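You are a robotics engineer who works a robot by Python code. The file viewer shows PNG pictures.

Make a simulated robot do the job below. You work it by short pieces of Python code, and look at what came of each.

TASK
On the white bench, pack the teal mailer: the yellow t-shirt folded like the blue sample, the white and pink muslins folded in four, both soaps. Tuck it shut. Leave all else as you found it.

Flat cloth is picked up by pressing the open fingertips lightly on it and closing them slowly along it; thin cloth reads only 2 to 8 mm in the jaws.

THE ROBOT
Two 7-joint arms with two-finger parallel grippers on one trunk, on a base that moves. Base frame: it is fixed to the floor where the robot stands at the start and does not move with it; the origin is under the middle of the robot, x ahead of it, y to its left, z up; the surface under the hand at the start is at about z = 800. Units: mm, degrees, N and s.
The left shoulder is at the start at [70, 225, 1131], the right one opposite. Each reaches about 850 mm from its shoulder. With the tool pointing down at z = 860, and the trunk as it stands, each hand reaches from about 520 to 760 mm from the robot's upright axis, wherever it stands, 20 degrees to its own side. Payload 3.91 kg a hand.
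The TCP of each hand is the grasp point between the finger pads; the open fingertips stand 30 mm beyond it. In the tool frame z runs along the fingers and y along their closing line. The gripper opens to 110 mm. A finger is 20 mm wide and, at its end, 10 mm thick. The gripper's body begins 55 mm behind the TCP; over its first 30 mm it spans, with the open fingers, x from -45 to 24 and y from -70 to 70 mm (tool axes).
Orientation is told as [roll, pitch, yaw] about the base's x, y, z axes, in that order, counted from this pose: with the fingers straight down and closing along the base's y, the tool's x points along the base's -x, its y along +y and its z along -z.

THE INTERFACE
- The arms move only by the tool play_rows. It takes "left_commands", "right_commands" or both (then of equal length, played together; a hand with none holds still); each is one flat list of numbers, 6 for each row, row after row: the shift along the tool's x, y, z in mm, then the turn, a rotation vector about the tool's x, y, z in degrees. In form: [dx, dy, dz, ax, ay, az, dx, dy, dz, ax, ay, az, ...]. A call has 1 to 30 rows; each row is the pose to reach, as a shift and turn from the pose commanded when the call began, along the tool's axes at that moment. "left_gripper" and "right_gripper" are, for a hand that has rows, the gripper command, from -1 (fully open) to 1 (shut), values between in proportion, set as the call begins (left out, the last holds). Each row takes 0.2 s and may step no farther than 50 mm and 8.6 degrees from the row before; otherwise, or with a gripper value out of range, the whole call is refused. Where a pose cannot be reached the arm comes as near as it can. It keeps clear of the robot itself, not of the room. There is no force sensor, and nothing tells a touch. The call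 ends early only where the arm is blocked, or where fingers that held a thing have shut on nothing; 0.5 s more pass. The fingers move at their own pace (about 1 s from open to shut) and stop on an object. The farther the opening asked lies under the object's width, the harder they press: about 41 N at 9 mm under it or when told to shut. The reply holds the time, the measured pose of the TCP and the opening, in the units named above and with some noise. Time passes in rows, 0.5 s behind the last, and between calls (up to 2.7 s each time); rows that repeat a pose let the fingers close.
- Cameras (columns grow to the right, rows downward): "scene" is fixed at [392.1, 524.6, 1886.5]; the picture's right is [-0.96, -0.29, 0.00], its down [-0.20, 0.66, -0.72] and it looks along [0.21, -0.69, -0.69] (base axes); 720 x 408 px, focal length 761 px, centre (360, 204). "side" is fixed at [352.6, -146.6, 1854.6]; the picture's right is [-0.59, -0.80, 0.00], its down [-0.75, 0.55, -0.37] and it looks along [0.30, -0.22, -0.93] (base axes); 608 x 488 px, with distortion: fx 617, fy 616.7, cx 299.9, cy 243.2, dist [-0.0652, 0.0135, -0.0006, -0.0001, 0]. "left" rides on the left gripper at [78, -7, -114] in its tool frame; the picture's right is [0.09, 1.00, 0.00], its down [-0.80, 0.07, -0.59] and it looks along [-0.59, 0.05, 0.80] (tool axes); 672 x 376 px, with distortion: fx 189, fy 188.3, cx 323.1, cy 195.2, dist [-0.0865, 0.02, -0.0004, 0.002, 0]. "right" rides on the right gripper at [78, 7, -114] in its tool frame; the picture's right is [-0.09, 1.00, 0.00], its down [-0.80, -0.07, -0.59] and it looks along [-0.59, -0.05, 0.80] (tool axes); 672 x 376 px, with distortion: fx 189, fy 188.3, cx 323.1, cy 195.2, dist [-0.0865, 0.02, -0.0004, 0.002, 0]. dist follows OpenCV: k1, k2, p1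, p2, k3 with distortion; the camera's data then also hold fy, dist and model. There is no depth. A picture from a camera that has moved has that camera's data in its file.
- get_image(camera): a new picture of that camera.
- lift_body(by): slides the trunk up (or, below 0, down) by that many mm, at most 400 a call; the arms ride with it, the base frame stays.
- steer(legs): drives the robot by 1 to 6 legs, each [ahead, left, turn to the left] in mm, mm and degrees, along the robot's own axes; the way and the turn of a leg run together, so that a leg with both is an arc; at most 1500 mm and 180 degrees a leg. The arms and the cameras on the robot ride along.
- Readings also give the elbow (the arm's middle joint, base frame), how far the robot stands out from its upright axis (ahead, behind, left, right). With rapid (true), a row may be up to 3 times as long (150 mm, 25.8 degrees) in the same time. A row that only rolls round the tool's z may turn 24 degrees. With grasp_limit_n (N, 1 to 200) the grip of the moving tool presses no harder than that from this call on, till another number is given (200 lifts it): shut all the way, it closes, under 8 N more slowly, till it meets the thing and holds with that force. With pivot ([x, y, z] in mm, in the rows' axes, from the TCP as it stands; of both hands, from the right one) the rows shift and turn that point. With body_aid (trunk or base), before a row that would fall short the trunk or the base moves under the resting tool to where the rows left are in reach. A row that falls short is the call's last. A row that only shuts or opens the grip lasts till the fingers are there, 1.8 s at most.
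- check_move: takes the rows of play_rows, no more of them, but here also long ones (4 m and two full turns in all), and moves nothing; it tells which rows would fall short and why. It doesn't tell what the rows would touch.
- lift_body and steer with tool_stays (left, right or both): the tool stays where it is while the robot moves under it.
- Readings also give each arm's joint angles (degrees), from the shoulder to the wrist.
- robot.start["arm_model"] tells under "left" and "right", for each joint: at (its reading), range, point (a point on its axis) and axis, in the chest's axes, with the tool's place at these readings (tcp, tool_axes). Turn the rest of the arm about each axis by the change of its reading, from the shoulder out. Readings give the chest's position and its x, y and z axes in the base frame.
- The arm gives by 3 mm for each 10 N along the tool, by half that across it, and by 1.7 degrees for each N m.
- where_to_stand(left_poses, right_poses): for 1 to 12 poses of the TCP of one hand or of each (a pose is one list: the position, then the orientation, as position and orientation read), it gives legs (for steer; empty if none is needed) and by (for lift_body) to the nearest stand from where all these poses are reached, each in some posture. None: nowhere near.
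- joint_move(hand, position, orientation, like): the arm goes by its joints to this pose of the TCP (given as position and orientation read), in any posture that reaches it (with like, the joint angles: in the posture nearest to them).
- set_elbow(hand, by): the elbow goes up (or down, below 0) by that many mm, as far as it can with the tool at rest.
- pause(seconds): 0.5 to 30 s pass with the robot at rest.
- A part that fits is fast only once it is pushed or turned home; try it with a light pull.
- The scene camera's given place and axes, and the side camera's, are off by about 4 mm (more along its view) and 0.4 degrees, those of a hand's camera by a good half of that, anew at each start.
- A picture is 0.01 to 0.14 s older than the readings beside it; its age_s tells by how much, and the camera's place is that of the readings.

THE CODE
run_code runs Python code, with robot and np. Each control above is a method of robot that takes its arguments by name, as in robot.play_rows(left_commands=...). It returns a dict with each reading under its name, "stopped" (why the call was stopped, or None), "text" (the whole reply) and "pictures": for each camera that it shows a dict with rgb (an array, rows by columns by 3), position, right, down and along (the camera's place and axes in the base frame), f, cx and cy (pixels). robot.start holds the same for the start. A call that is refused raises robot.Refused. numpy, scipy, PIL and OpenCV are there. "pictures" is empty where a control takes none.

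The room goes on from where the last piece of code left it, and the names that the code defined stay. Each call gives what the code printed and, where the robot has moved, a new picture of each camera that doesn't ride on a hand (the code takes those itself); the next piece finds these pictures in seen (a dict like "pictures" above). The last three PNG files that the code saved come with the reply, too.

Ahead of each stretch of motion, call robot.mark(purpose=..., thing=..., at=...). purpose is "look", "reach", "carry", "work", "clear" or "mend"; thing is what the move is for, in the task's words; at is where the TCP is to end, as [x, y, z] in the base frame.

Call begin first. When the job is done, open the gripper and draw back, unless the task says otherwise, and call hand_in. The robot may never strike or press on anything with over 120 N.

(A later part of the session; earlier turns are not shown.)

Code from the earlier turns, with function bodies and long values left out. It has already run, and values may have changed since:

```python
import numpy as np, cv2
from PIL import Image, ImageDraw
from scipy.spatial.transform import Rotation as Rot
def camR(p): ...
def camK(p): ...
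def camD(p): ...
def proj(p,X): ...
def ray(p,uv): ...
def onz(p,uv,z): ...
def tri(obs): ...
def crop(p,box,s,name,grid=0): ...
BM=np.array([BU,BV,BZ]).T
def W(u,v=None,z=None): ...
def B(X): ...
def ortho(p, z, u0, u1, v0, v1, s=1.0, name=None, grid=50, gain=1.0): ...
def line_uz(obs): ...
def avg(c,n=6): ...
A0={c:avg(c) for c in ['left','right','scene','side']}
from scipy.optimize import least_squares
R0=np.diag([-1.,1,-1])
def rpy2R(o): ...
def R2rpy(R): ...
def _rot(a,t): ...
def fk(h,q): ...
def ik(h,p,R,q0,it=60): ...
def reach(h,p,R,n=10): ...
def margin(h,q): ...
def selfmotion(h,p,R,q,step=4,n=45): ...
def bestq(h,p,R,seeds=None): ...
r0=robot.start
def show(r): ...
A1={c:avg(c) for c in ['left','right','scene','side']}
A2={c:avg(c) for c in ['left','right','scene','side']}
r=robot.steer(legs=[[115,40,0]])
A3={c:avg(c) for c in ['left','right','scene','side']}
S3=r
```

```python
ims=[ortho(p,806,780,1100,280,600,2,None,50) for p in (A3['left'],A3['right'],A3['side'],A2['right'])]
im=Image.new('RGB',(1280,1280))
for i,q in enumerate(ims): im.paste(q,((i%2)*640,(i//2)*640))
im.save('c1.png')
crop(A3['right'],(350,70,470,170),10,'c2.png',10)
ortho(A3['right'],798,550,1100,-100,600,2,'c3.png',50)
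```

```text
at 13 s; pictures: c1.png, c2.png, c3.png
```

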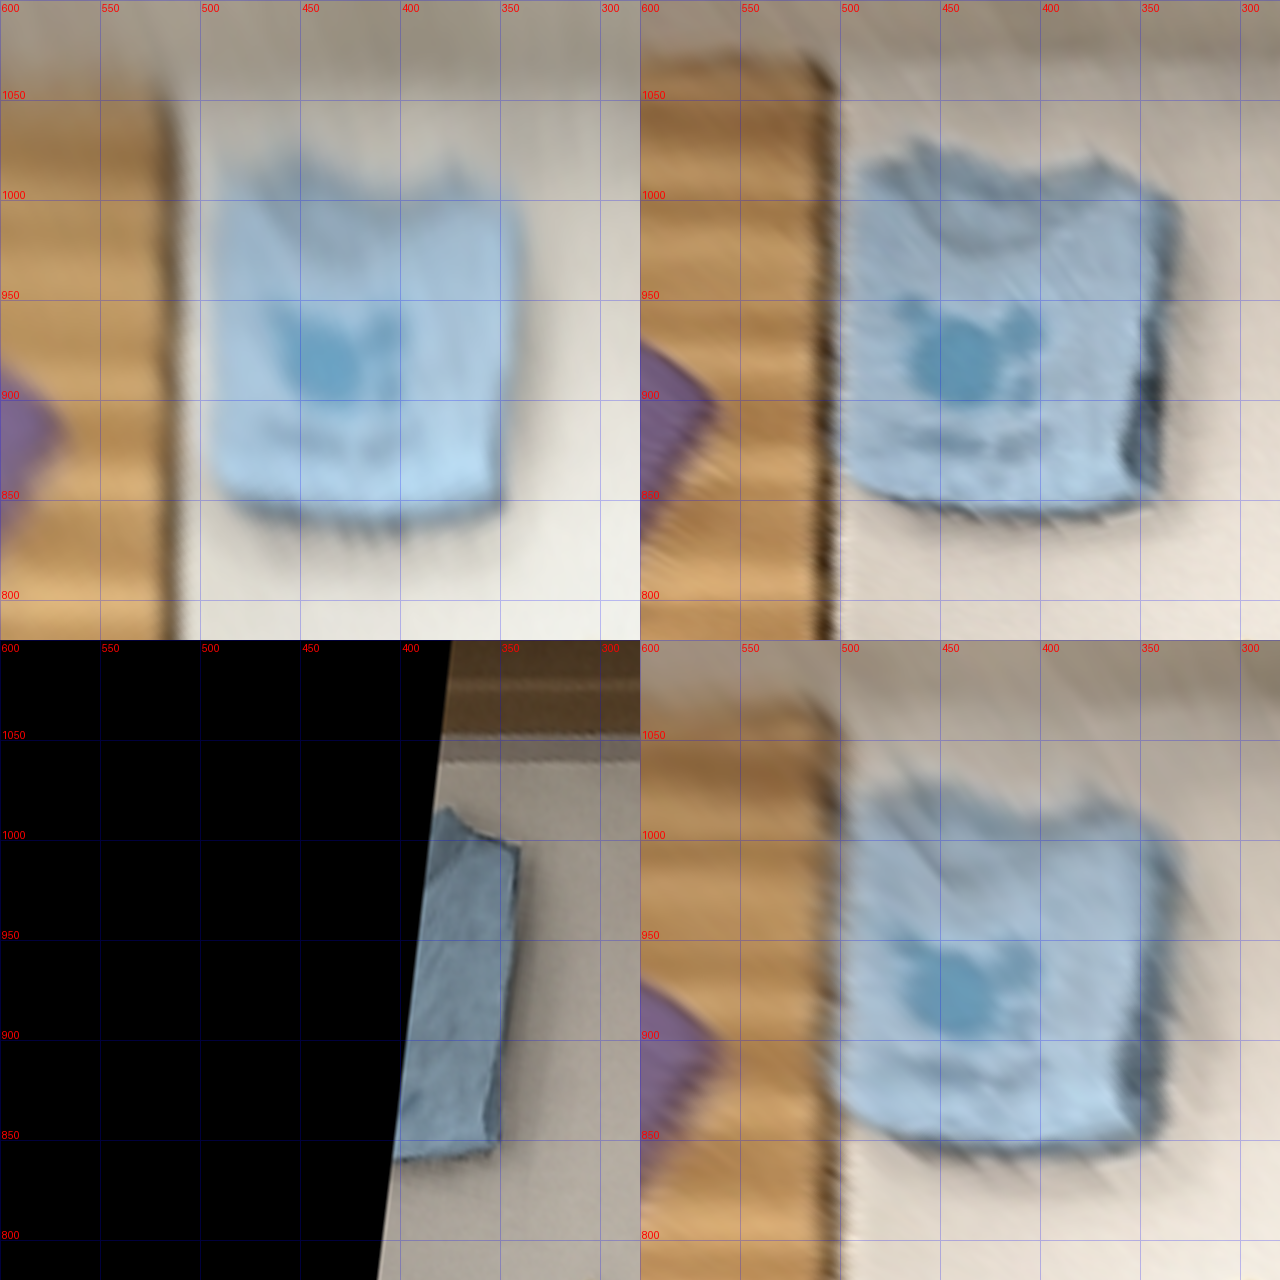

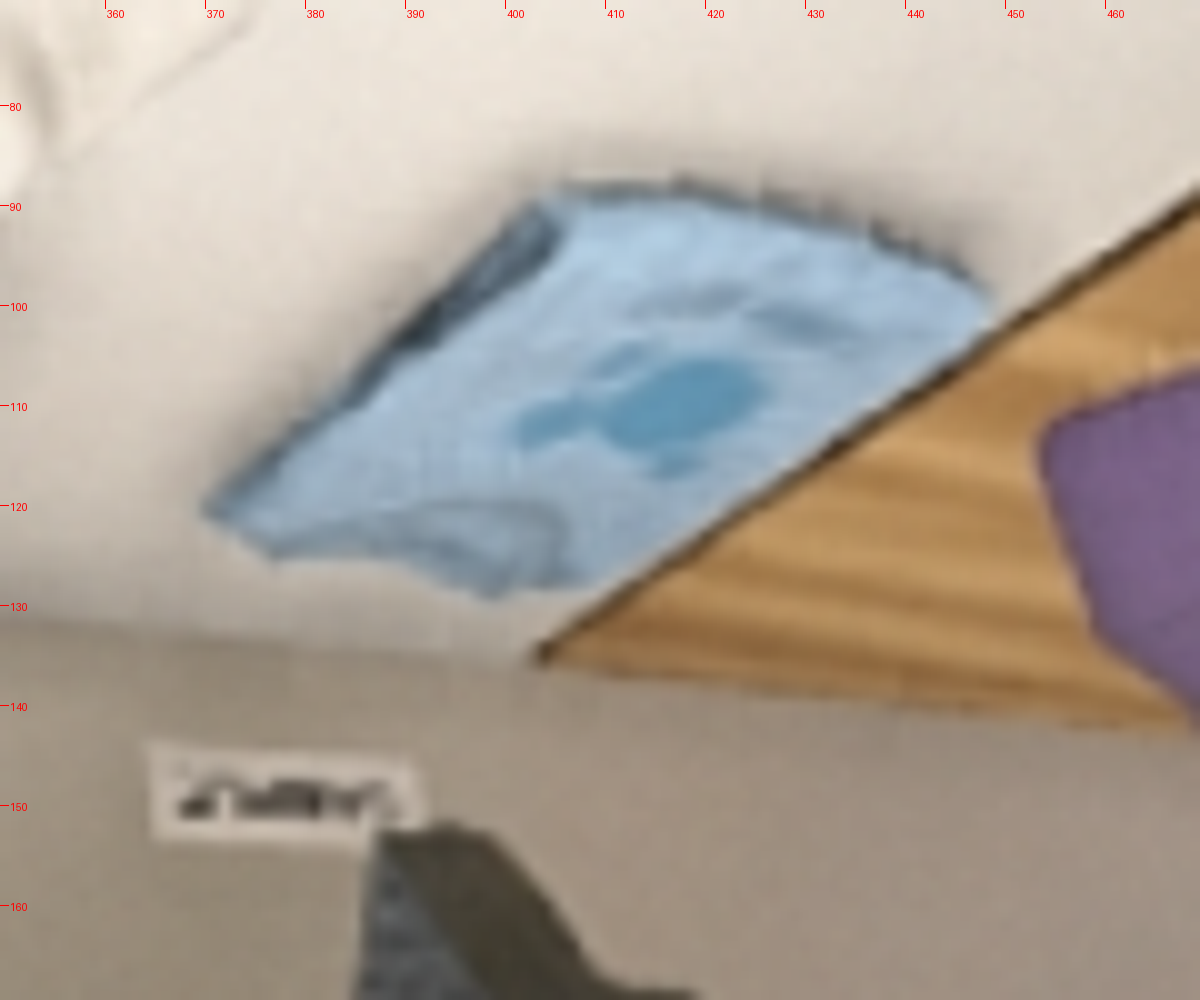

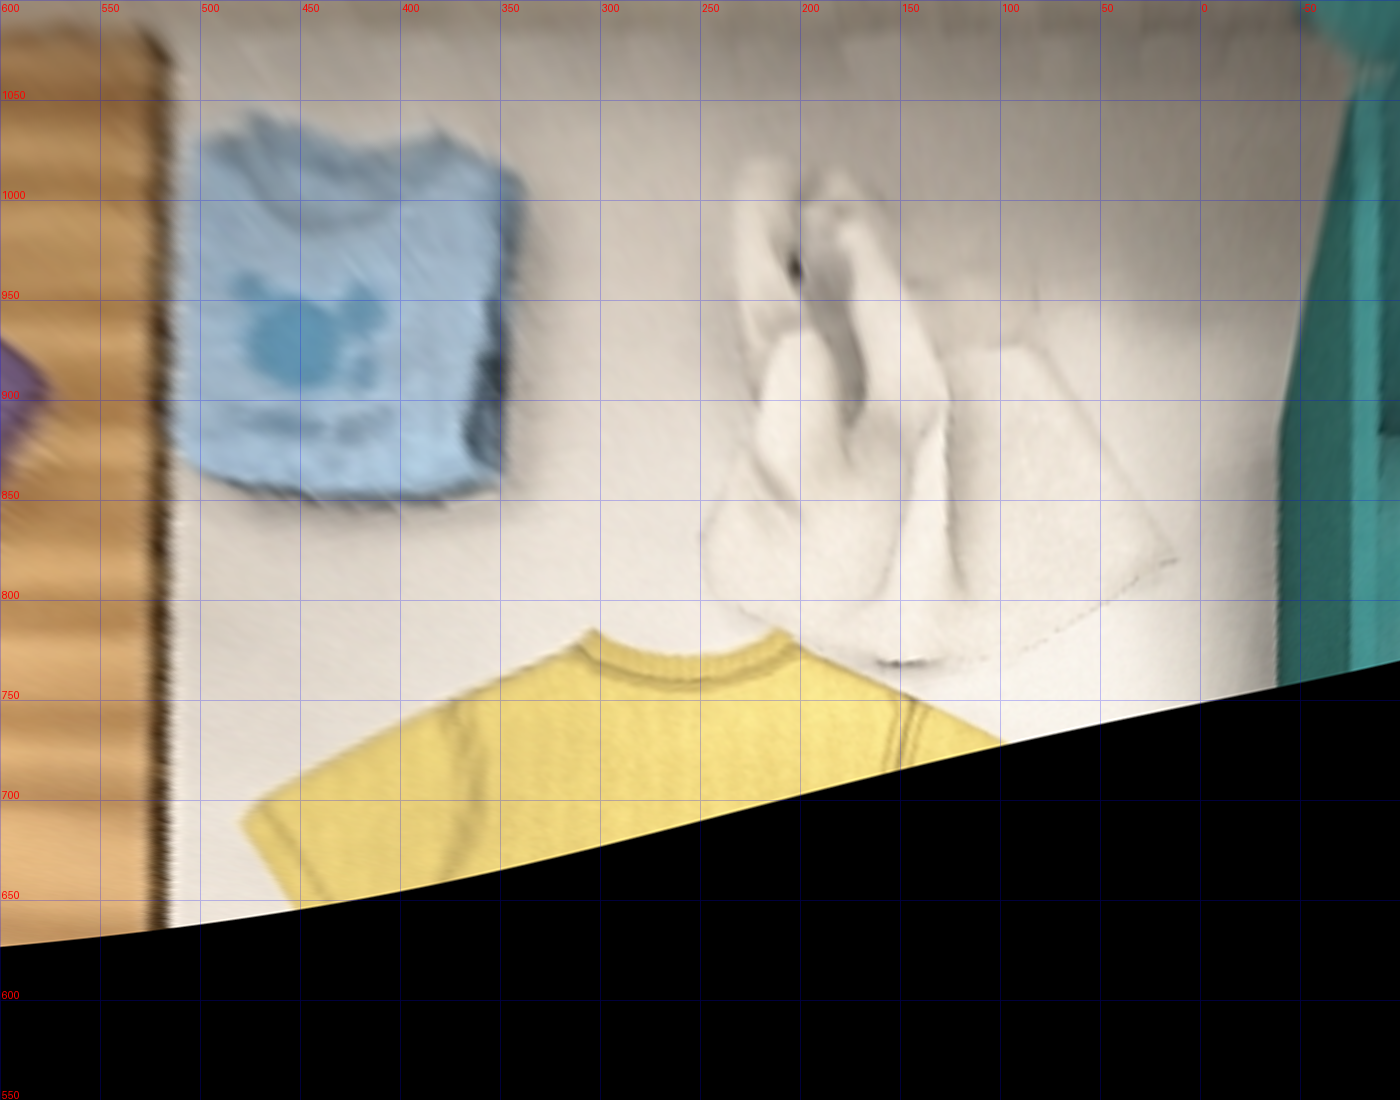

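```python
from scipy import ndimage as ndi
views=[('side',A1['side']),('scene',A1['scene']),('left',A0['left']),('right',A0['right']),('left',A1['left']),('right',A1['right']),('right',A2['right']),('left',A3['left']),('right',A3['right'])]
ims=[ortho(p,798,380,860,0,540,.8,None,100) for c,p in views]
im=Image.new('RGB',(432*3,384*3))
for i,q in enumerate(ims): im.paste(q,((i%3)*432,(i//3)*384))
im.save('c1.png')
crop(A3['side'],(50,230,250,488),5,'c2.png',10)
crop(A3['scene'],(260,180,460,408),5,'c3.png',10)
```

```text
at 13 s; pictures: c1.png, c2.png, c3.png
```

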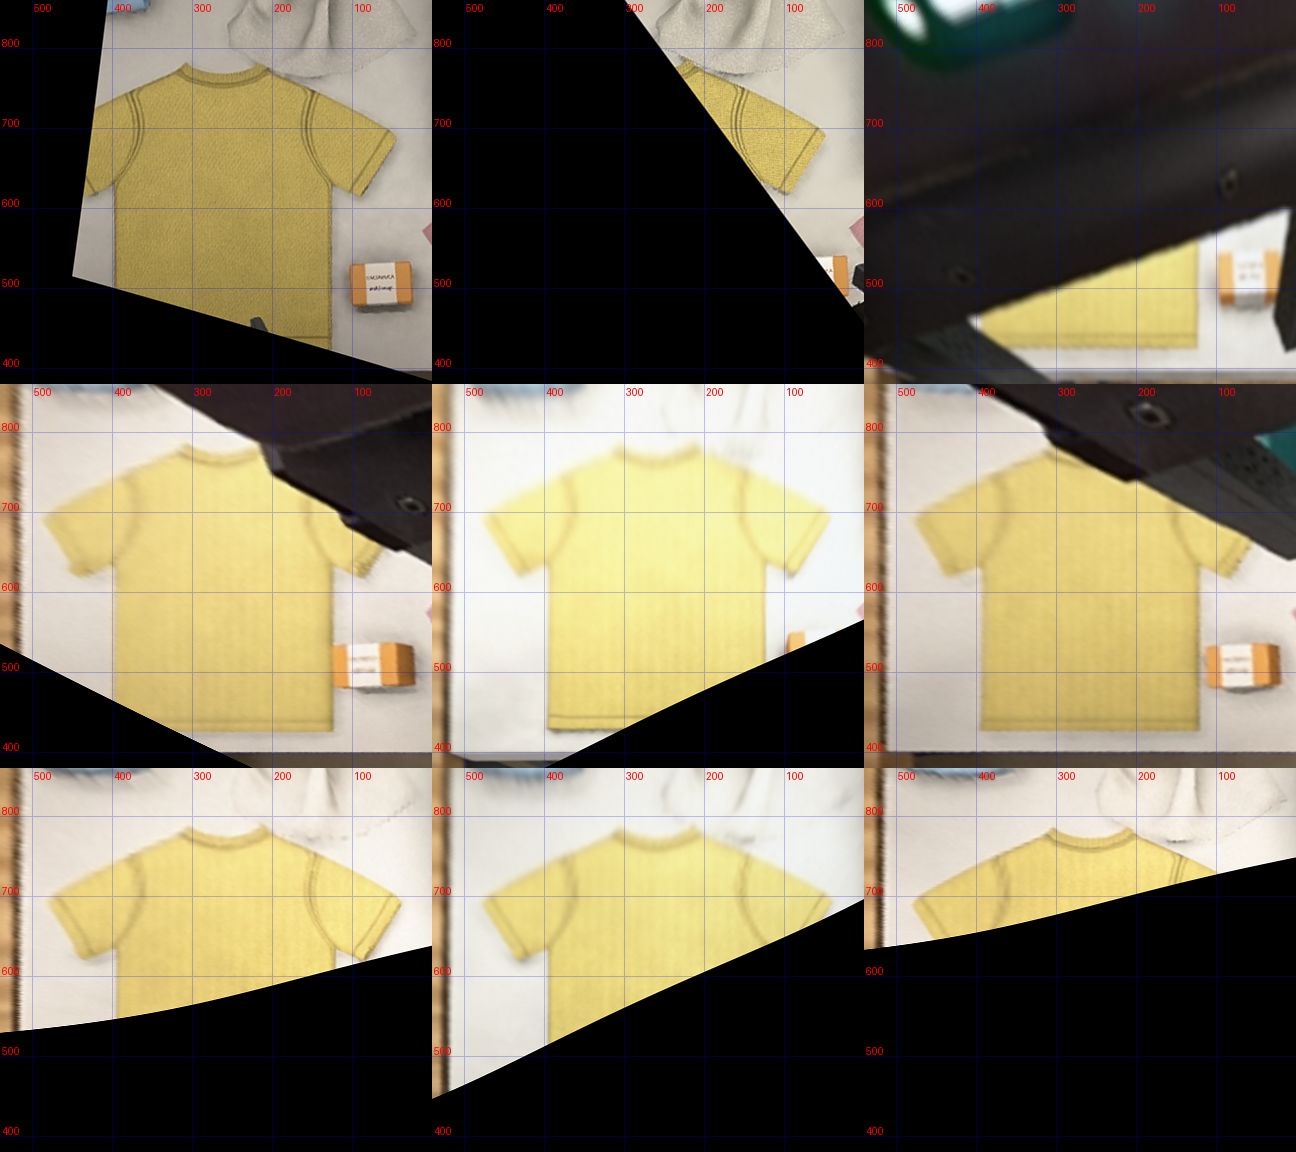

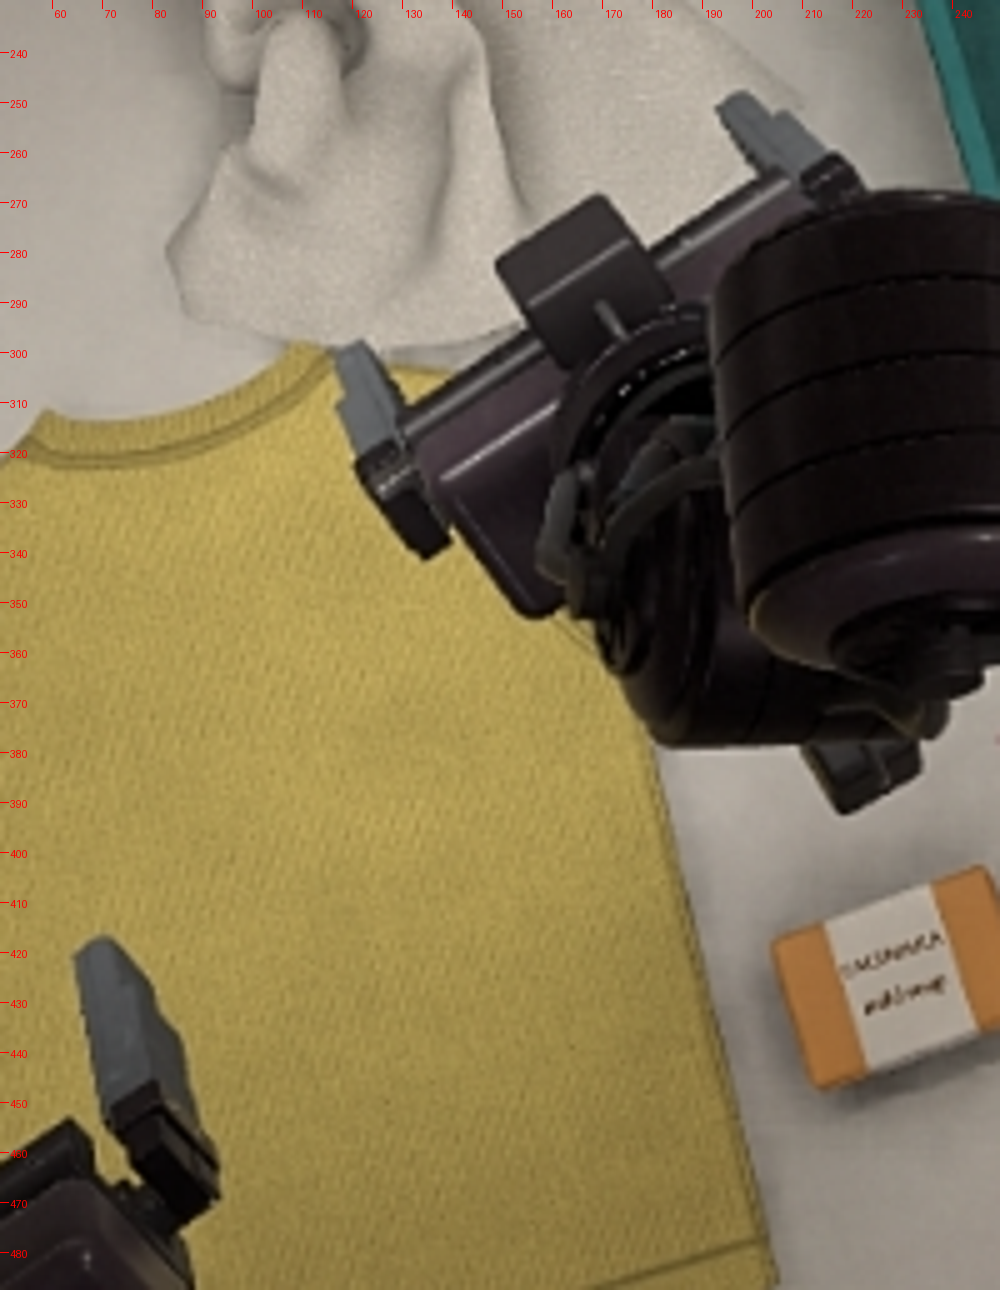

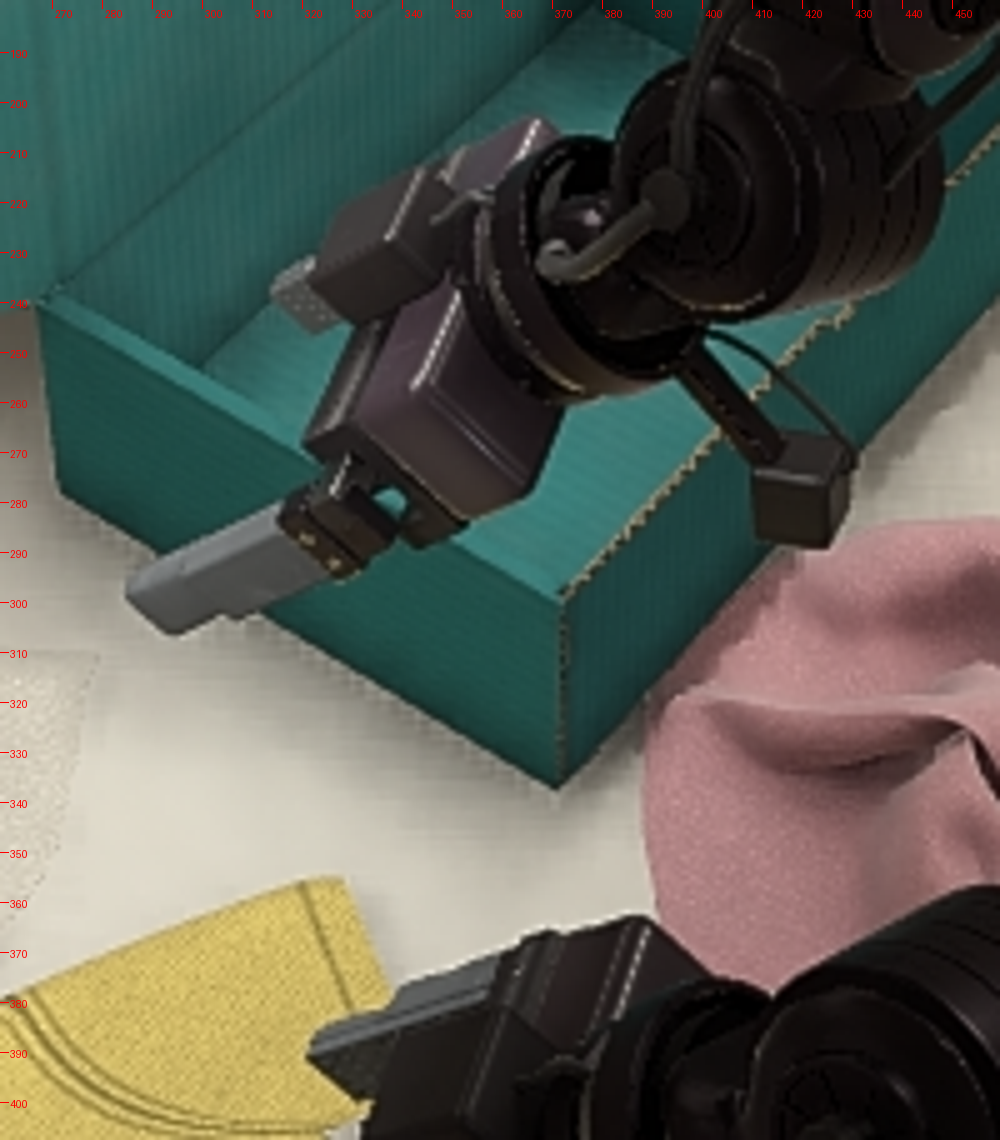

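```python
def adj(p,x):
    # x: shift (3) and turn (3, deg) in the camera's own axes
    R=camR(p); q=dict(p); q['position']=np.asarray(p['position'])+x[:3]@R
    R2=Rot.from_rotvec(np.radians(x[3:])).as_matrix().T@R
    q['right'],q['down'],q['along']=R2; return q
poly={'N1':(783,212),'S1':(692,42),'S2':(618,92),'U1':(632,124),'H1':(426,124),'H2':(426,396),'U2':(632,396),'S4':(618,430),'S3':(692,479),'N2':(783,307)}
edges=[('N1','S1'),('S1','S2'),('U1','H1'),('H1','H2'),('H2','U2'),('S4','S3'),('S3','N2')]
def yel(rgb):
    f=rgb.astype(float); return (f[...,0]+f[...,1])/2-f[...,2]
obs=[]
for vi,(c,p) in enumerate(views):
    Y=yel(p['rgb']); G=p['rgb'].astype(float).mean(2)
    for ei,(a,b) in enumerate(edges):
        a=np.array(poly[a],float); b=np.array(poly[b],float); d=(b-a)/np.linalg.norm(b-a); n=np.array([-d[1],d[0]])
        if n@(np.array([600,260])-a)>0 and ei not in (1,5): n=-n
        if ei in(1,5) and n@(np.array([690,260])-a)>0: n=-n
        for s in np.linspace(.2,.85,9):
            t=np.linspace(-14,14,57); pts=a+(b-a)*s+t[:,None]*n
            uv=proj(p,W(np.c_[pts,np.full(57,798)]))
            if uv.min()<2 or uv[:,0].max()>Y.shape[1]-3 or uv[:,1].max()>Y.shape[0]-3: continue
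            y=ndi.map_coordinates(Y,uv[:,::-1].T,order=1); g=ndi.map_coordinates(G,uv[:,::-1].T,order=1)
            yi,yo=y[:8].mean(),y[-8:].mean()
            if yi<55 or yo>30 or g.min()<90: continue
            h=(yi+yo)/2; k=np.where((y[:-1]>=h)&(y[1:]<h))[0]
            if len(k)==0: continue
            k=k[-1]; f=(y[k]-h)/(y[k]-y[k+1]); obs.append((vi,ei,uv[k]*(1-f)+uv[k+1]*f))
print(len(obs))
def tip(S,h,sg,x=0,dy=5): 
    R=rpy2R(S[h+'_orientation']); return np.array(S[h+'_position'])+R@np.array([x,sg*(S[h+'_gripper_width']/2+dy),30])
for c in ('side','scene'):
    for h in ('left','right'):
        for sg in (1,-1): print(c,h,sg,[proj(A3[c],tip(S3,h,sg,x,dy)).round(1).tolist() for x in (-10,10) for dy in (0,10)])
```

```text
294
side left 1 [[-12.6, 472.6], [-19.9, 477.6], [-2.1, 482.8], [-9.2, 487.7]]
side left -1 [[65.9, 419.0], [72.9, 414.2], [75.3, 429.6], [82.2, 424.8]]
side right 1 [[123.9, 295.9], [117.5, 300.2], [131.9, 307.1], [125.6, 311.3]]
side right -1 [[193.0, 250.6], [199.1, 246.6], [200.1, 262.0], [206.1, 258.0]]
scene left 1 [[293.0, 468.4], [289.8, 476.4], [305.4, 477.8], [302.3, 485.9]]
scene left -1 [[324.9, 387.7], [327.6, 381.1], [336.1, 397.0], [338.6, 390.3]]
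scene right 1 [[290.7, 290.4], [288.2, 295.8], [300.8, 299.2], [298.3, 304.6]]
scene right -1 [[317.1, 235.9], [319.3, 231.3], [326.4, 244.4], [328.5, 239.8]]
at 13 s; pictures: none, as the robot has not moved
```

```python
cams=['side','scene','left','right']
known=[('side',(tip(S3,'right',1,-10,4)),(119,298.3)),('side',tip(S3,'right',-1,-10,4),(195.6,248.8)),('side',tip(S3,'left',-1,-10,4),(67.4,418.2)),
('scene',tip(S3,'right',1,-10,9),(284.5,298.5)),('scene',tip(S3,'right',1,10,9),(294.5,306.5)),('scene',tip(S3,'left',-1,-10,0),(320.7,390.7)),('scene',tip(S3,'right',-1,-10,0),(313.5,237.7)),('scene',tip(S3,'right',-1,10,0),(322,246.5))]
# box model: u0,u1,v0(left),v1(right),zb,zt ; bench corner u,v
bobs=[(1,'FLb',(371.25,337.75)),(1,'FLt',(371.75,299)),(1,'BLt',(266.5,239.75)),(1,'BLb',(271,277.25)),(1,'FRt',(477.75,185.75)),(1,'FRb',(472,224)),(1,'BRt',(380.25,141.25)),
(0,'FLb',(261.75,328.25)),(0,'FLt',(257,312)),(0,'BLt',(221.5,188.75)),(0,'BRt',(412,138.8)),(0,'C',(512.2,404.8)),(1,'C',(591.8,275.3)),(8,'BLb',(230,72)),(8,'BLt',(227.5,118.5)),(7,'BLb',(151.5,78.5))]
names=list(poly)
def unpack(x):
    off={c:x[6*i:6*i+6] for i,c in enumerate(cams)}; pl=x[24:44].reshape(10,2); z=x[44]; bx=x[45:]
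    return off,pl,z,bx
def res(x):
    off,pl,z,bx=unpack(x); V=[adj(p,off[c]) for c,p in views]; out=[]
    for vi in range(len(views)):
        o=[q for q in obs if q[0]==vi]
        if not o: continue
        X=B(onz(V[vi],np.array([q[2] for q in o]),z))[:,:2]
        for Xi,q in zip(X,o):
            a,b=[pl[names.index(k)] for k in edges[q[1]]]; d=(b-a)/np.linalg.norm(b-a)
            out.append((d[0]*(Xi-a)[1]-d[1]*(Xi-a)[0])/3)
    for c,X,uv in known: out+=list((proj(V[cams.index(c)],X)-uv)/1.0)
    u0,u1,v0,v1,zb,zt,cu,cv_=bx
    for vi,k,uv in bobs:
        X=W(cu,cv_,zb) if k=='C' else W(u0 if k[0]=='F' else u1,v0 if k[1]=='L' else v1,zb if k[2]=='b' else zt)
        out+=list((proj(V[vi],X)-uv)/.8)
    for c in cams:
        s=1 if c in('side','scene') else .6
        out+=list(off[c][:3]/(3*s))+list(off[c][3:]/(.3*s))
    out+=list((pl-np.array([poly[k] for k in names])).ravel()/15); out.append((z-zb-3)/3)
    return np.array(out)
x0=np.r_[np.zeros(24),np.array([poly[k] for k in names],float).ravel(),798,652,886,-32,-386,796,896,400,-403]
sol=least_squares(res,x0,loss='soft_l1'); off,pl,zs,bx=unpack(sol.x)
print(np.sqrt(np.mean(sol.fun**2))); print({c:o.round(2) for c,o in off.items()}); print(dict(zip(names,pl.round(1).tolist()))); print(zs,bx.round(1))
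OFF=off
def pic(c,n=4): return adj(avg(c,n),OFF[c])
```

```text
0.37357633775808147
{'side': array([ 0.58,  0.12,  0.73,  0.08,  0.05, -0.06]), 'scene': array([-0.66,  0.06,  0.24,  0.21,  0.33, -0.17]), 'left': array([ 0.43,  1.07, -4.7 , -0.24,  0.08,  0.06]), 'right': array([ 4.72, -0.45, -0.16,  0.03,  0.09,  0.09])}
{'N1': [777.9, 214.4], 'S1': [691.9, 36.8], 'S2': [614.1, 85.3], 'U1': [632.0, 123.1], 'H1': [424.0, 123.5], 'H2': [424.5, 392.6], 'U2': [632.0, 392.1], 'S4': [615.6, 433.9], 'S3': [690.7, 481.7], 'N2': [776.1, 303.9]}
803.2362247916125 [ 648.8  878.   -33.3 -381.6  800.8  904.5  398.2 -400.1]
at 13 s; pictures: none, as the robot has not moved
```

```python
ims=[]
for h in ('left','right'):
    for box in ((220,140,290,200),(370,140,440,200)):
        im=crop(A3[h],box,9,'tmp.png',10); d=ImageDraw.Draw(im)
        for p,col in ((A3[h],(255,0,0)),(adj(A3[h],OFF[h]),(0,255,0))):
            for sg in (1,-1):
                for x in (-10,10):
                    for dy in (0,10):
                        u,v=(proj(p,tip(S3,h,sg,x,dy))-box[:2]+.5)*9; d.ellipse([u-3,v-3,u+3,v+3],fill=col)
        ims.append(im)
im=Image.new('RGB',(1260,1080))
for i,q in enumerate(ims): im.paste(q,((i%2)*630,(i//2)*540))
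im.save('c1.png')
```

```text
at 13 s; pictures: tmp.png, c1.png
```

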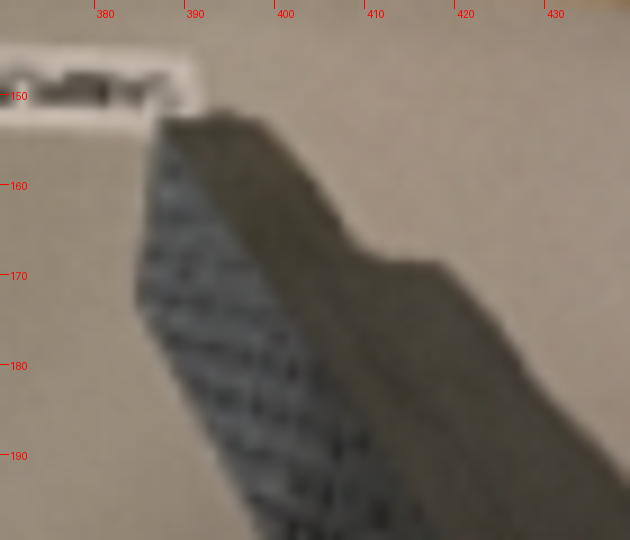

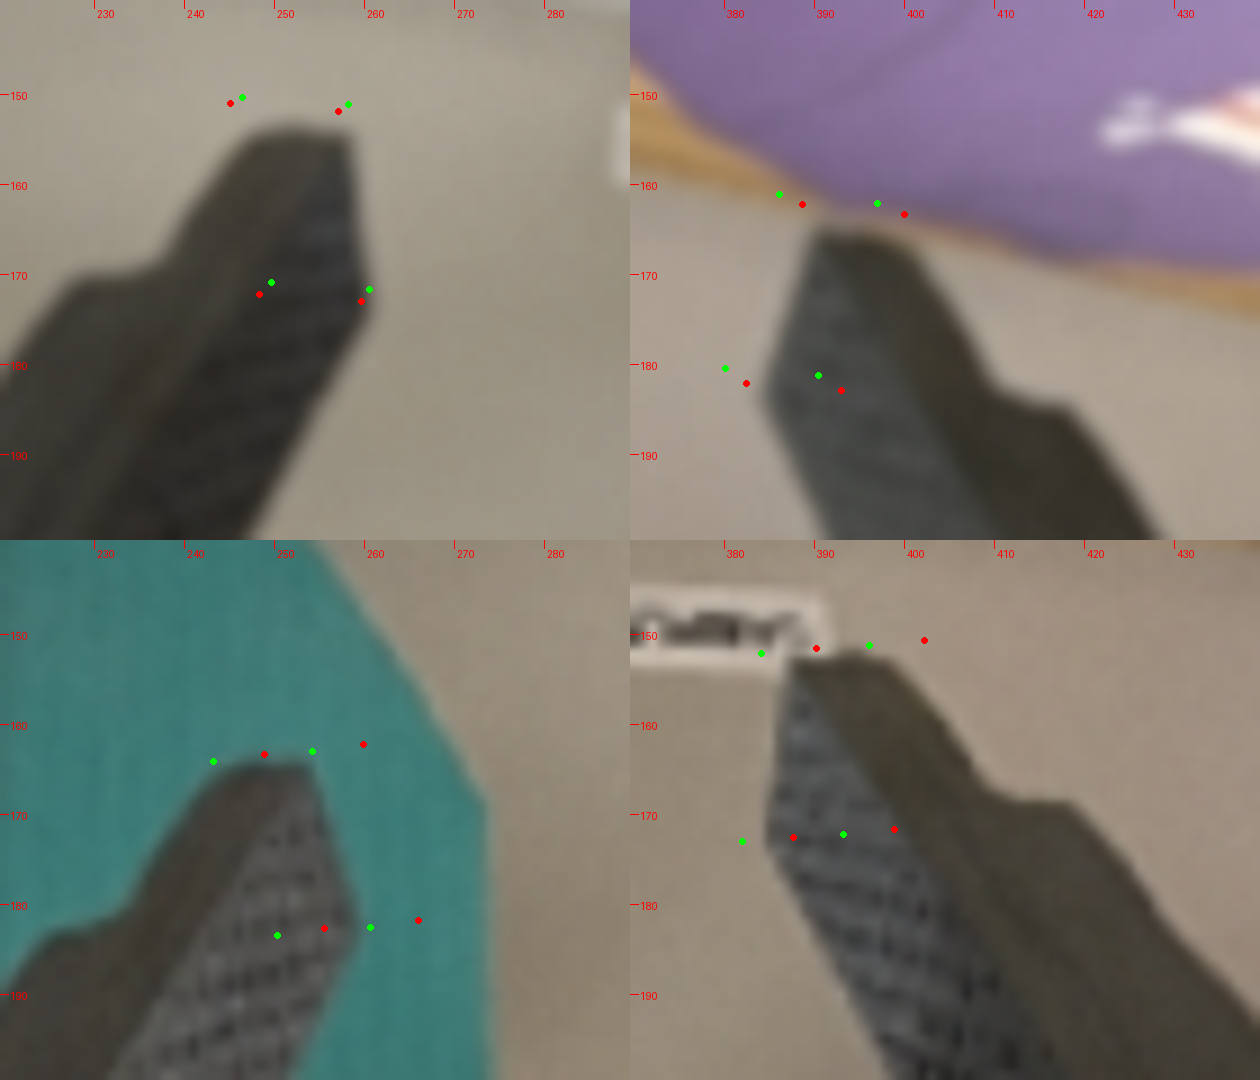

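```python
fobs=[(7,'left',-1,10,(258.3,154)),(7,'left',-1,-10,(260.7,174)),(7,'left',1,10,(390.3,164.5)),(7,'left',1,-10,(384.3,184)),(8,'right',-1,10,(254.3,164)),(8,'right',-1,-10,(259.3,183.5)),(8,'right',1,10,(387,152.5)),(8,'right',1,-10,(384.5,173.5))]
def res2(x):
    off=unpack(x)[0]; out=list(res(x))
    for vi,h,sg,xx,uv in fobs: out+=list((proj(adj(views[vi][1],off[h]),tip(S3,h,sg,xx,0))-uv)/.6)
    return np.array(out)
sol=least_squares(res2,sol.x,loss='soft_l1'); off,pl,zs,bx=unpack(sol.x); OFF=off
print(np.sqrt(np.mean(sol.fun**2)),sol.fun[-16:].round(1)); print({c:o.round(2) for c,o in off.items()}); print(dict(zip(names,pl.round(1).tolist()))); print(zs,bx.round(1))
```

```text
0.4892895450073298 [ 0.6 -0.4  0.7  0.9 -1.6 -1.1 -2.1 -1.1  1.2 -0.3  3.6 -0.1 -1.1  0.4
 -0.8  0.5]
{'side': array([ 0.09,  0.81,  0.8 ,  0.16,  0.09, -0.11]), 'scene': array([ 0.  ,  0.14,  0.25,  0.21,  0.28, -0.17]), 'left': array([-1.25, -2.11, -1.24, -0.31,  0.08,  0.1 ]), 'right': array([ 3.24, -1.32,  1.47,  0.05,  0.14,  0.12])}
{'N1': [779.2, 213.8], 'S1': [693.0, 36.7], 'S2': [614.0, 85.0], 'U1': [632.0, 122.5], 'H1': [423.6, 122.0], 'H2': [424.9, 391.3], 'U2': [632.0, 391.3], 'S4': [616.5, 432.4], 'S3': [692.0, 481.2], 'N2': [776.5, 304.1]}
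801.9644931117285 [ 649.8  879.6  -33.8 -382.7  799.4  903.3  399.1 -401.4]
at 13 s; pictures: none, as the robot has not moved
```

```python
lib5=r'''
from scipy.interpolate import PchipInterpolator
ZB=800.
def BR(yaw=0,pitch=0,roll=0):
    # tool orientation in the bench frame. yaw 0: closing along v, camera toward the robot.
    # pitch>0: fingers point away (+u); roll>0: fingers point to the left (+v). Tilts are about the bench axes.
    return BM@Rot.from_euler('x',roll,degrees=True).as_matrix()@Rot.from_euler('y',-pitch,degrees=True).as_matrix()@Rot.from_euler('z',yaw,degrees=True).as_matrix()@R0
def T(u,v,z,yaw=0,pitch=0,roll=0,R=None):
    # pose whose fingertip middle is at bench coordinates u,v,z
    R=BR(yaw,pitch,roll) if R is None else R
    return (W(u,v,z)-30*R[:,2],R)
def grip(w): return float(np.clip(1-2*w/110.,-1,1))
CMD={}; LAST={}
def meas(r,h): return (np.array(r[h+'_position'],float),rpy2R(r[h+'_orientation']))
def sync(r,hands=('left','right')):
    LAST['r']=r
    for h in hands: CMD[h]=meas(r,h)
def tipB(pose): return B(pose[0]+30*pose[1][:,2])
def rel(h,poses,base=None):
    p0,Rr=base or CMD[h]; out=[]
    for p,R in poses: out+=list(Rr.T@(p-p0))+list(np.degrees(Rot.from_matrix(Rr.T@R).as_rotvec()))
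    return [round(float(x),3) for x in out]
def plan(wp,v=35,w=7,ease=True,start=None,nmin=2):
    hs=list(wp); P={h:[(start or CMD)[h]]+list(wp[h]) for h in hs}; m=len(P[hs[0]])
    assert all(len(P[h])==m for h in hs)
    vs=np.broadcast_to(v,(m-1,))
    c=[max(1e-3,max(max(np.linalg.norm(P[h][i+1][0]-P[h][i][0])/vs[i],np.degrees(Rot.from_matrix(P[h][i][1].T@P[h][i+1][1]).magnitude())/w) for h in hs)) for i in range(m-1)]
    s=np.r_[0,np.cumsum(c)]; n=max(nmin,int(np.ceil(s[-1]+(1.5 if ease else 0))))
    while True:
        t=np.arange(1,n+1)/n
        if ease:
            a=min(.3,1.5/n); vv=1/(1-a)
            t=np.where(t<a,vv*t*t/(2*a),np.where(t>1-a,1-vv*(1-t)**2/(2*a),vv*(t-a/2)))
        out={}; ok=True
        for h in hs:
            tp=np.array([p+30*R[:,2] for p,R in P[h]])@BM
            qs=np.array([Rot.from_matrix(R).as_quat() for p,R in P[h]])
            for i in range(1,m):
                if qs[i]@qs[i-1]<0: qs[i]=-qs[i]
            X=W(PchipInterpolator(s,tp)(t*s[-1])); Q=Rot.from_quat(PchipInterpolator(s,qs)(t*s[-1])).as_matrix()
            out[h]=[(x-30*R[:,2],R) for x,R in zip(X,Q)]
            L=[P[h][0]]+out[h]
            for a_,b_ in zip(L[:-1],L[1:]):
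                if np.linalg.norm(a_[0]-b_[0])>49 or np.degrees(Rot.from_matrix(a_[1].T@b_[1]).magnitude())>8.4: ok=False
        if ok: return out
        n+=1
def check(rows):
    n=len(next(iter(rows.values()))); idx=np.unique(np.linspace(0,n-1,min(n,30)).round().astype(int))
    r=robot.check_move(**{h+'_commands':rel(h,[rows[h][i] for i in idx]) for h in rows}); return r['text']
def chain(*stages,**kw):
    st=dict(CMD); hs=sorted({h for s in stages for h in s}); out={h:[] for h in hs}
    for s in stages:
        r=plan(s,start=st,**kw); n=len(next(iter(r.values())))
        for h in hs:
            out[h]+=r[h] if h in r else [st[h]]*n
            st[h]=out[h][-1]
    return out
def play(rows,lw=None,rw=None,quiet=False,**kw):
    n=len(next(iter(rows.values()))); k=int(np.ceil(n/30)); cuts=np.linspace(0,n,k+1).round().astype(int)
    for a,b in zip(cuts[:-1],cuts[1:]):
        args={h+'_commands':rel(h,rows[h][a:b]) for h in rows}
        if a==0:
            if lw is not None: args['left_gripper']=grip(lw)
            if rw is not None: args['right_gripper']=grip(rw)
        r=robot.play_rows(**args,**kw); LAST['r']=r
        if r['stopped']:
            print('STOPPED',r['text']); sync(r,list(rows)); return r
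        for h in rows: CMD[h]=rows[h][b-1]
    if not quiet: rep(r)
    return r
def rep(r):
    print('t',r['t'],'base',r['robot x, y, heading'],'chest z',r['chest position'][2])
    for h in ('left','right'):
        m=meas(r,h); print(' ',h,'tip',tipB(m).round(1),'err',(tipB(m)-tipB(CMD[h])).round(1),'ang',round(np.degrees(Rot.from_matrix(m[1].T@CMD[h][1]).magnitude()),1),'w',r[h+'_gripper_width'],'q',np.round(r[h+'_joint angles']).astype(int).tolist(),'el',B(r[h+'_elbow']).round())
def go(left=None,right=None,lw=None,rw=None,v=35,w=7,ease=True,nmin=2,force=False,**kw):
    wp={h:x for h,x in (('left',left),('right',right)) if x is not None}
    rows=plan(wp,v,w,ease,nmin=nmin); t=check(rows)
    if 'every row is in reach' not in t and not force:
        raise RuntimeError('not moved: '+t)
    return play(rows,lw,rw,**kw)
def hold(hands,n=1,lw=None,rw=None,**kw):
    return play({h:[CMD[h]]*n for h in hands},lw,rw,**kw)
def mark(purpose,thing,pose): robot.mark(purpose=purpose,thing=thing,at=[round(float(x),1) for x in pose[0]])
'''
open('lib5.py','w').write(lib5); exec(lib5)
sync(S3)
print(tipB(CMD['left']),tipB(CMD['right']))
app={'left':[T(450,160,900,pitch=10),T(440,143,825)],'right':[T(675,72,900,pitch=10),T(672,72,825)]}
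fold={'left':[T(440,143,801),T(440,155,825,roll=-10),T(440,185,830,roll=-30),T(440,190,815,roll=-35)],'right':[T(672,72,801),T(672,110,850),T(672,200,870,roll=-10),T(672,255,815,roll=-15)]}
rows=chain(app); print(len(rows['left']),check(rows))
rows=chain(app,fold); print(len(rows['left']),check(rows))
```

```text
[ 512.21672259  284.22549366 1068.28682887] [ 687.76721084   81.65909787 1058.64993433]
10 every row is in reach
20 left hand would fall short: row 14, 15, 16, 17, 18, 19, 20 (row 14: the arm would meet the robot's body; short by 13.0 mm and 6.0 degrees; another posture of the arm reaches the last pose; with body_aid the robot looks for a place from which the rows are in reach)
right hand would fall short: row 18, 19, 20 (row 18: the arm can't take that pose from this posture; short by 19.0 mm and 1.0 degrees; the last pose is in reach with the trunk moved by -200.0 mm; with body_aid the robot looks for a place from which the rows are in reach)
at 13 s; pictures: scene, side
```

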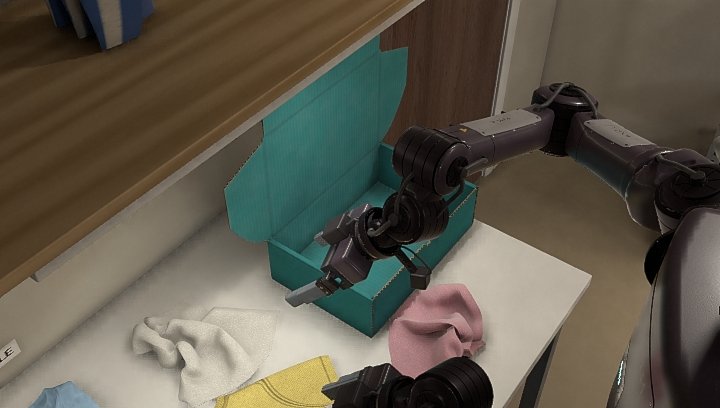

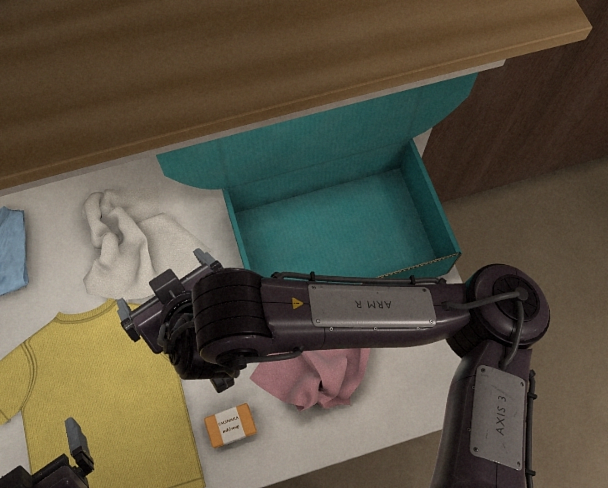

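```python
def short(t):
    import re
    return re.sub(r'; with body_aid[^)]*','',t).replace('\n',' | ')
for pit in (0,-15,15):
  for rl in (0,-30):
    a={'left':[T(450,160,900,pitch=10),T(440,143,825,pitch=pit)]}
    f={'left':[T(440,143,801,pitch=pit),T(440,155,825,roll=rl/3,pitch=pit),T(440,185,830,roll=rl,pitch=pit),T(440,190,815,roll=rl,pitch=pit)]}
    print('L',pit,rl,short(check(chain(a,f))))
for pit in (0,10,20):
  for rl in (0,-15):
    a={'right':[T(675,72,900,pitch=10),T(672,72,825,pitch=pit/2)]}
    f={'right':[T(672,72,801),T(672,110,850,pitch=pit/2),T(672,200,870,roll=rl,pitch=pit),T(672,255,815,roll=rl,pitch=pit)]}
    print('R',pit,rl,short(check(chain(a,f))))
```

```text
L 0 0 every row is in reach
L 0 -30 left hand would fall short: row 13, 14, 15, 16, 17, 18 (row 13: the arm would meet the robot's body; short by 11.0 mm and 4.0 degrees; another posture of the arm reaches the last pose)
L -15 0 left hand would fall short: row 9, 10, 11, 12, 13, 14, 15, 16 (row 9: the arm would meet the robot's body; short by 21.0 mm and 7.0 degrees; another posture of the arm reaches the last pose)
L -15 -30 left hand would fall short: row 9, 10, 11, 12, 13, 14, 15, 16, 17, 18, 19 (row 9: the arm would meet the robot's body; short by 21.0 mm and 7.0 degrees; another posture of the arm reaches the last pose)
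L 15 0 every row is in reach
L 15 -30 left hand would fall short: row 17 (row 17: the arm would meet the robot's body; short by 9.0 mm and 6.0 degrees; another posture of the arm reaches the last pose)
R 0 0 every row is in reach
R 0 -15 right hand would fall short: row 18, 19, 20 (row 18: joint 3 at its end (1 is at the shoulder); short by 29.0 mm and 0.0 degrees; the last pose is in reach with the trunk moved by -200.0 mm)
R 10 0 every row is in reach
R 10 -15 right hand would fall short: row 19, 20 (row 19: the arm can't take that pose from this posture; short by 33.0 mm and 0.0 degrees; the last pose is in reach with the trunk moved by -100.0 mm)
R 20 0 every row is in reach
R 20 -15 every row is in reach
at 13 s; pictures: scene, side
```

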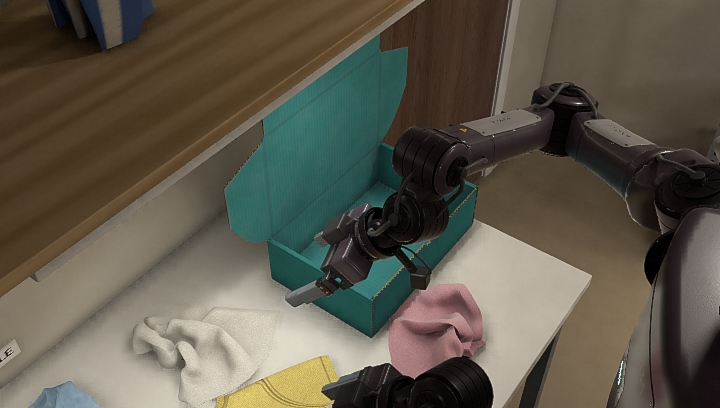

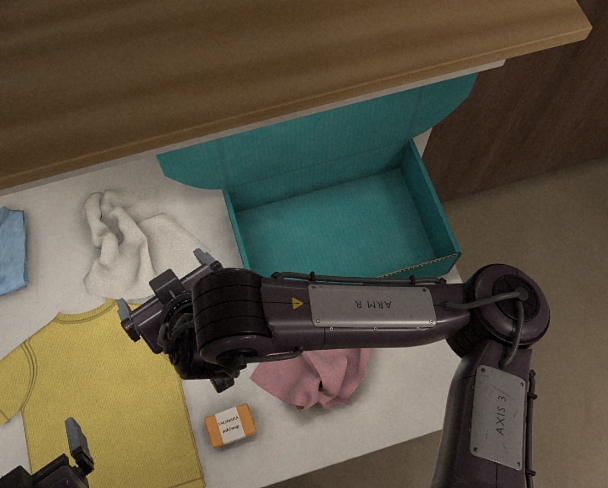

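```python
mark('reach','yellow t-shirt',T(672,72,815))
r=go(left=[T(450,160,900,pitch=12),T(441,143,815,pitch=0)],right=[T(675,72,900,pitch=10),T(672,72,815)],lw=32,rw=32,v=35)
def hands2(name='h.png',box=(150,0,500,230),s=3):
    pl_,pr_=pic('left'),pic('right')
    a=crop(pl_,box,s,'/tmp/a.png',20); b=crop(pr_,box,s,'/tmp/b.png',20)
    im=Image.new('RGB',(a.width,a.height*2)); im.paste(a,(0,0)); im.paste(b,(0,a.height)); im.save(name); return pl_,pr_
pl_,pr_=hands2()
```

```text
t 16.3 base [116.2, 38.6, -0.3] chest z 1277.0
  left tip [440.5 142.8 814.7] err [-0.5 -0.2 -0.3] ang 0.1 w 32.1 q [2, -1, -47, 100, 5, -102, 23] el [118. 302. 978.]
  right tip [671.8  71.2 814.7] err [-0.2 -0.8 -0.3] ang 0.1 w 32.1 q [75, 31, -98, 70, -71, -7, 148] el [ 525. -158. 1206.]
at 16 s; pictures: scene, side, a.png, b.png, h.png
```

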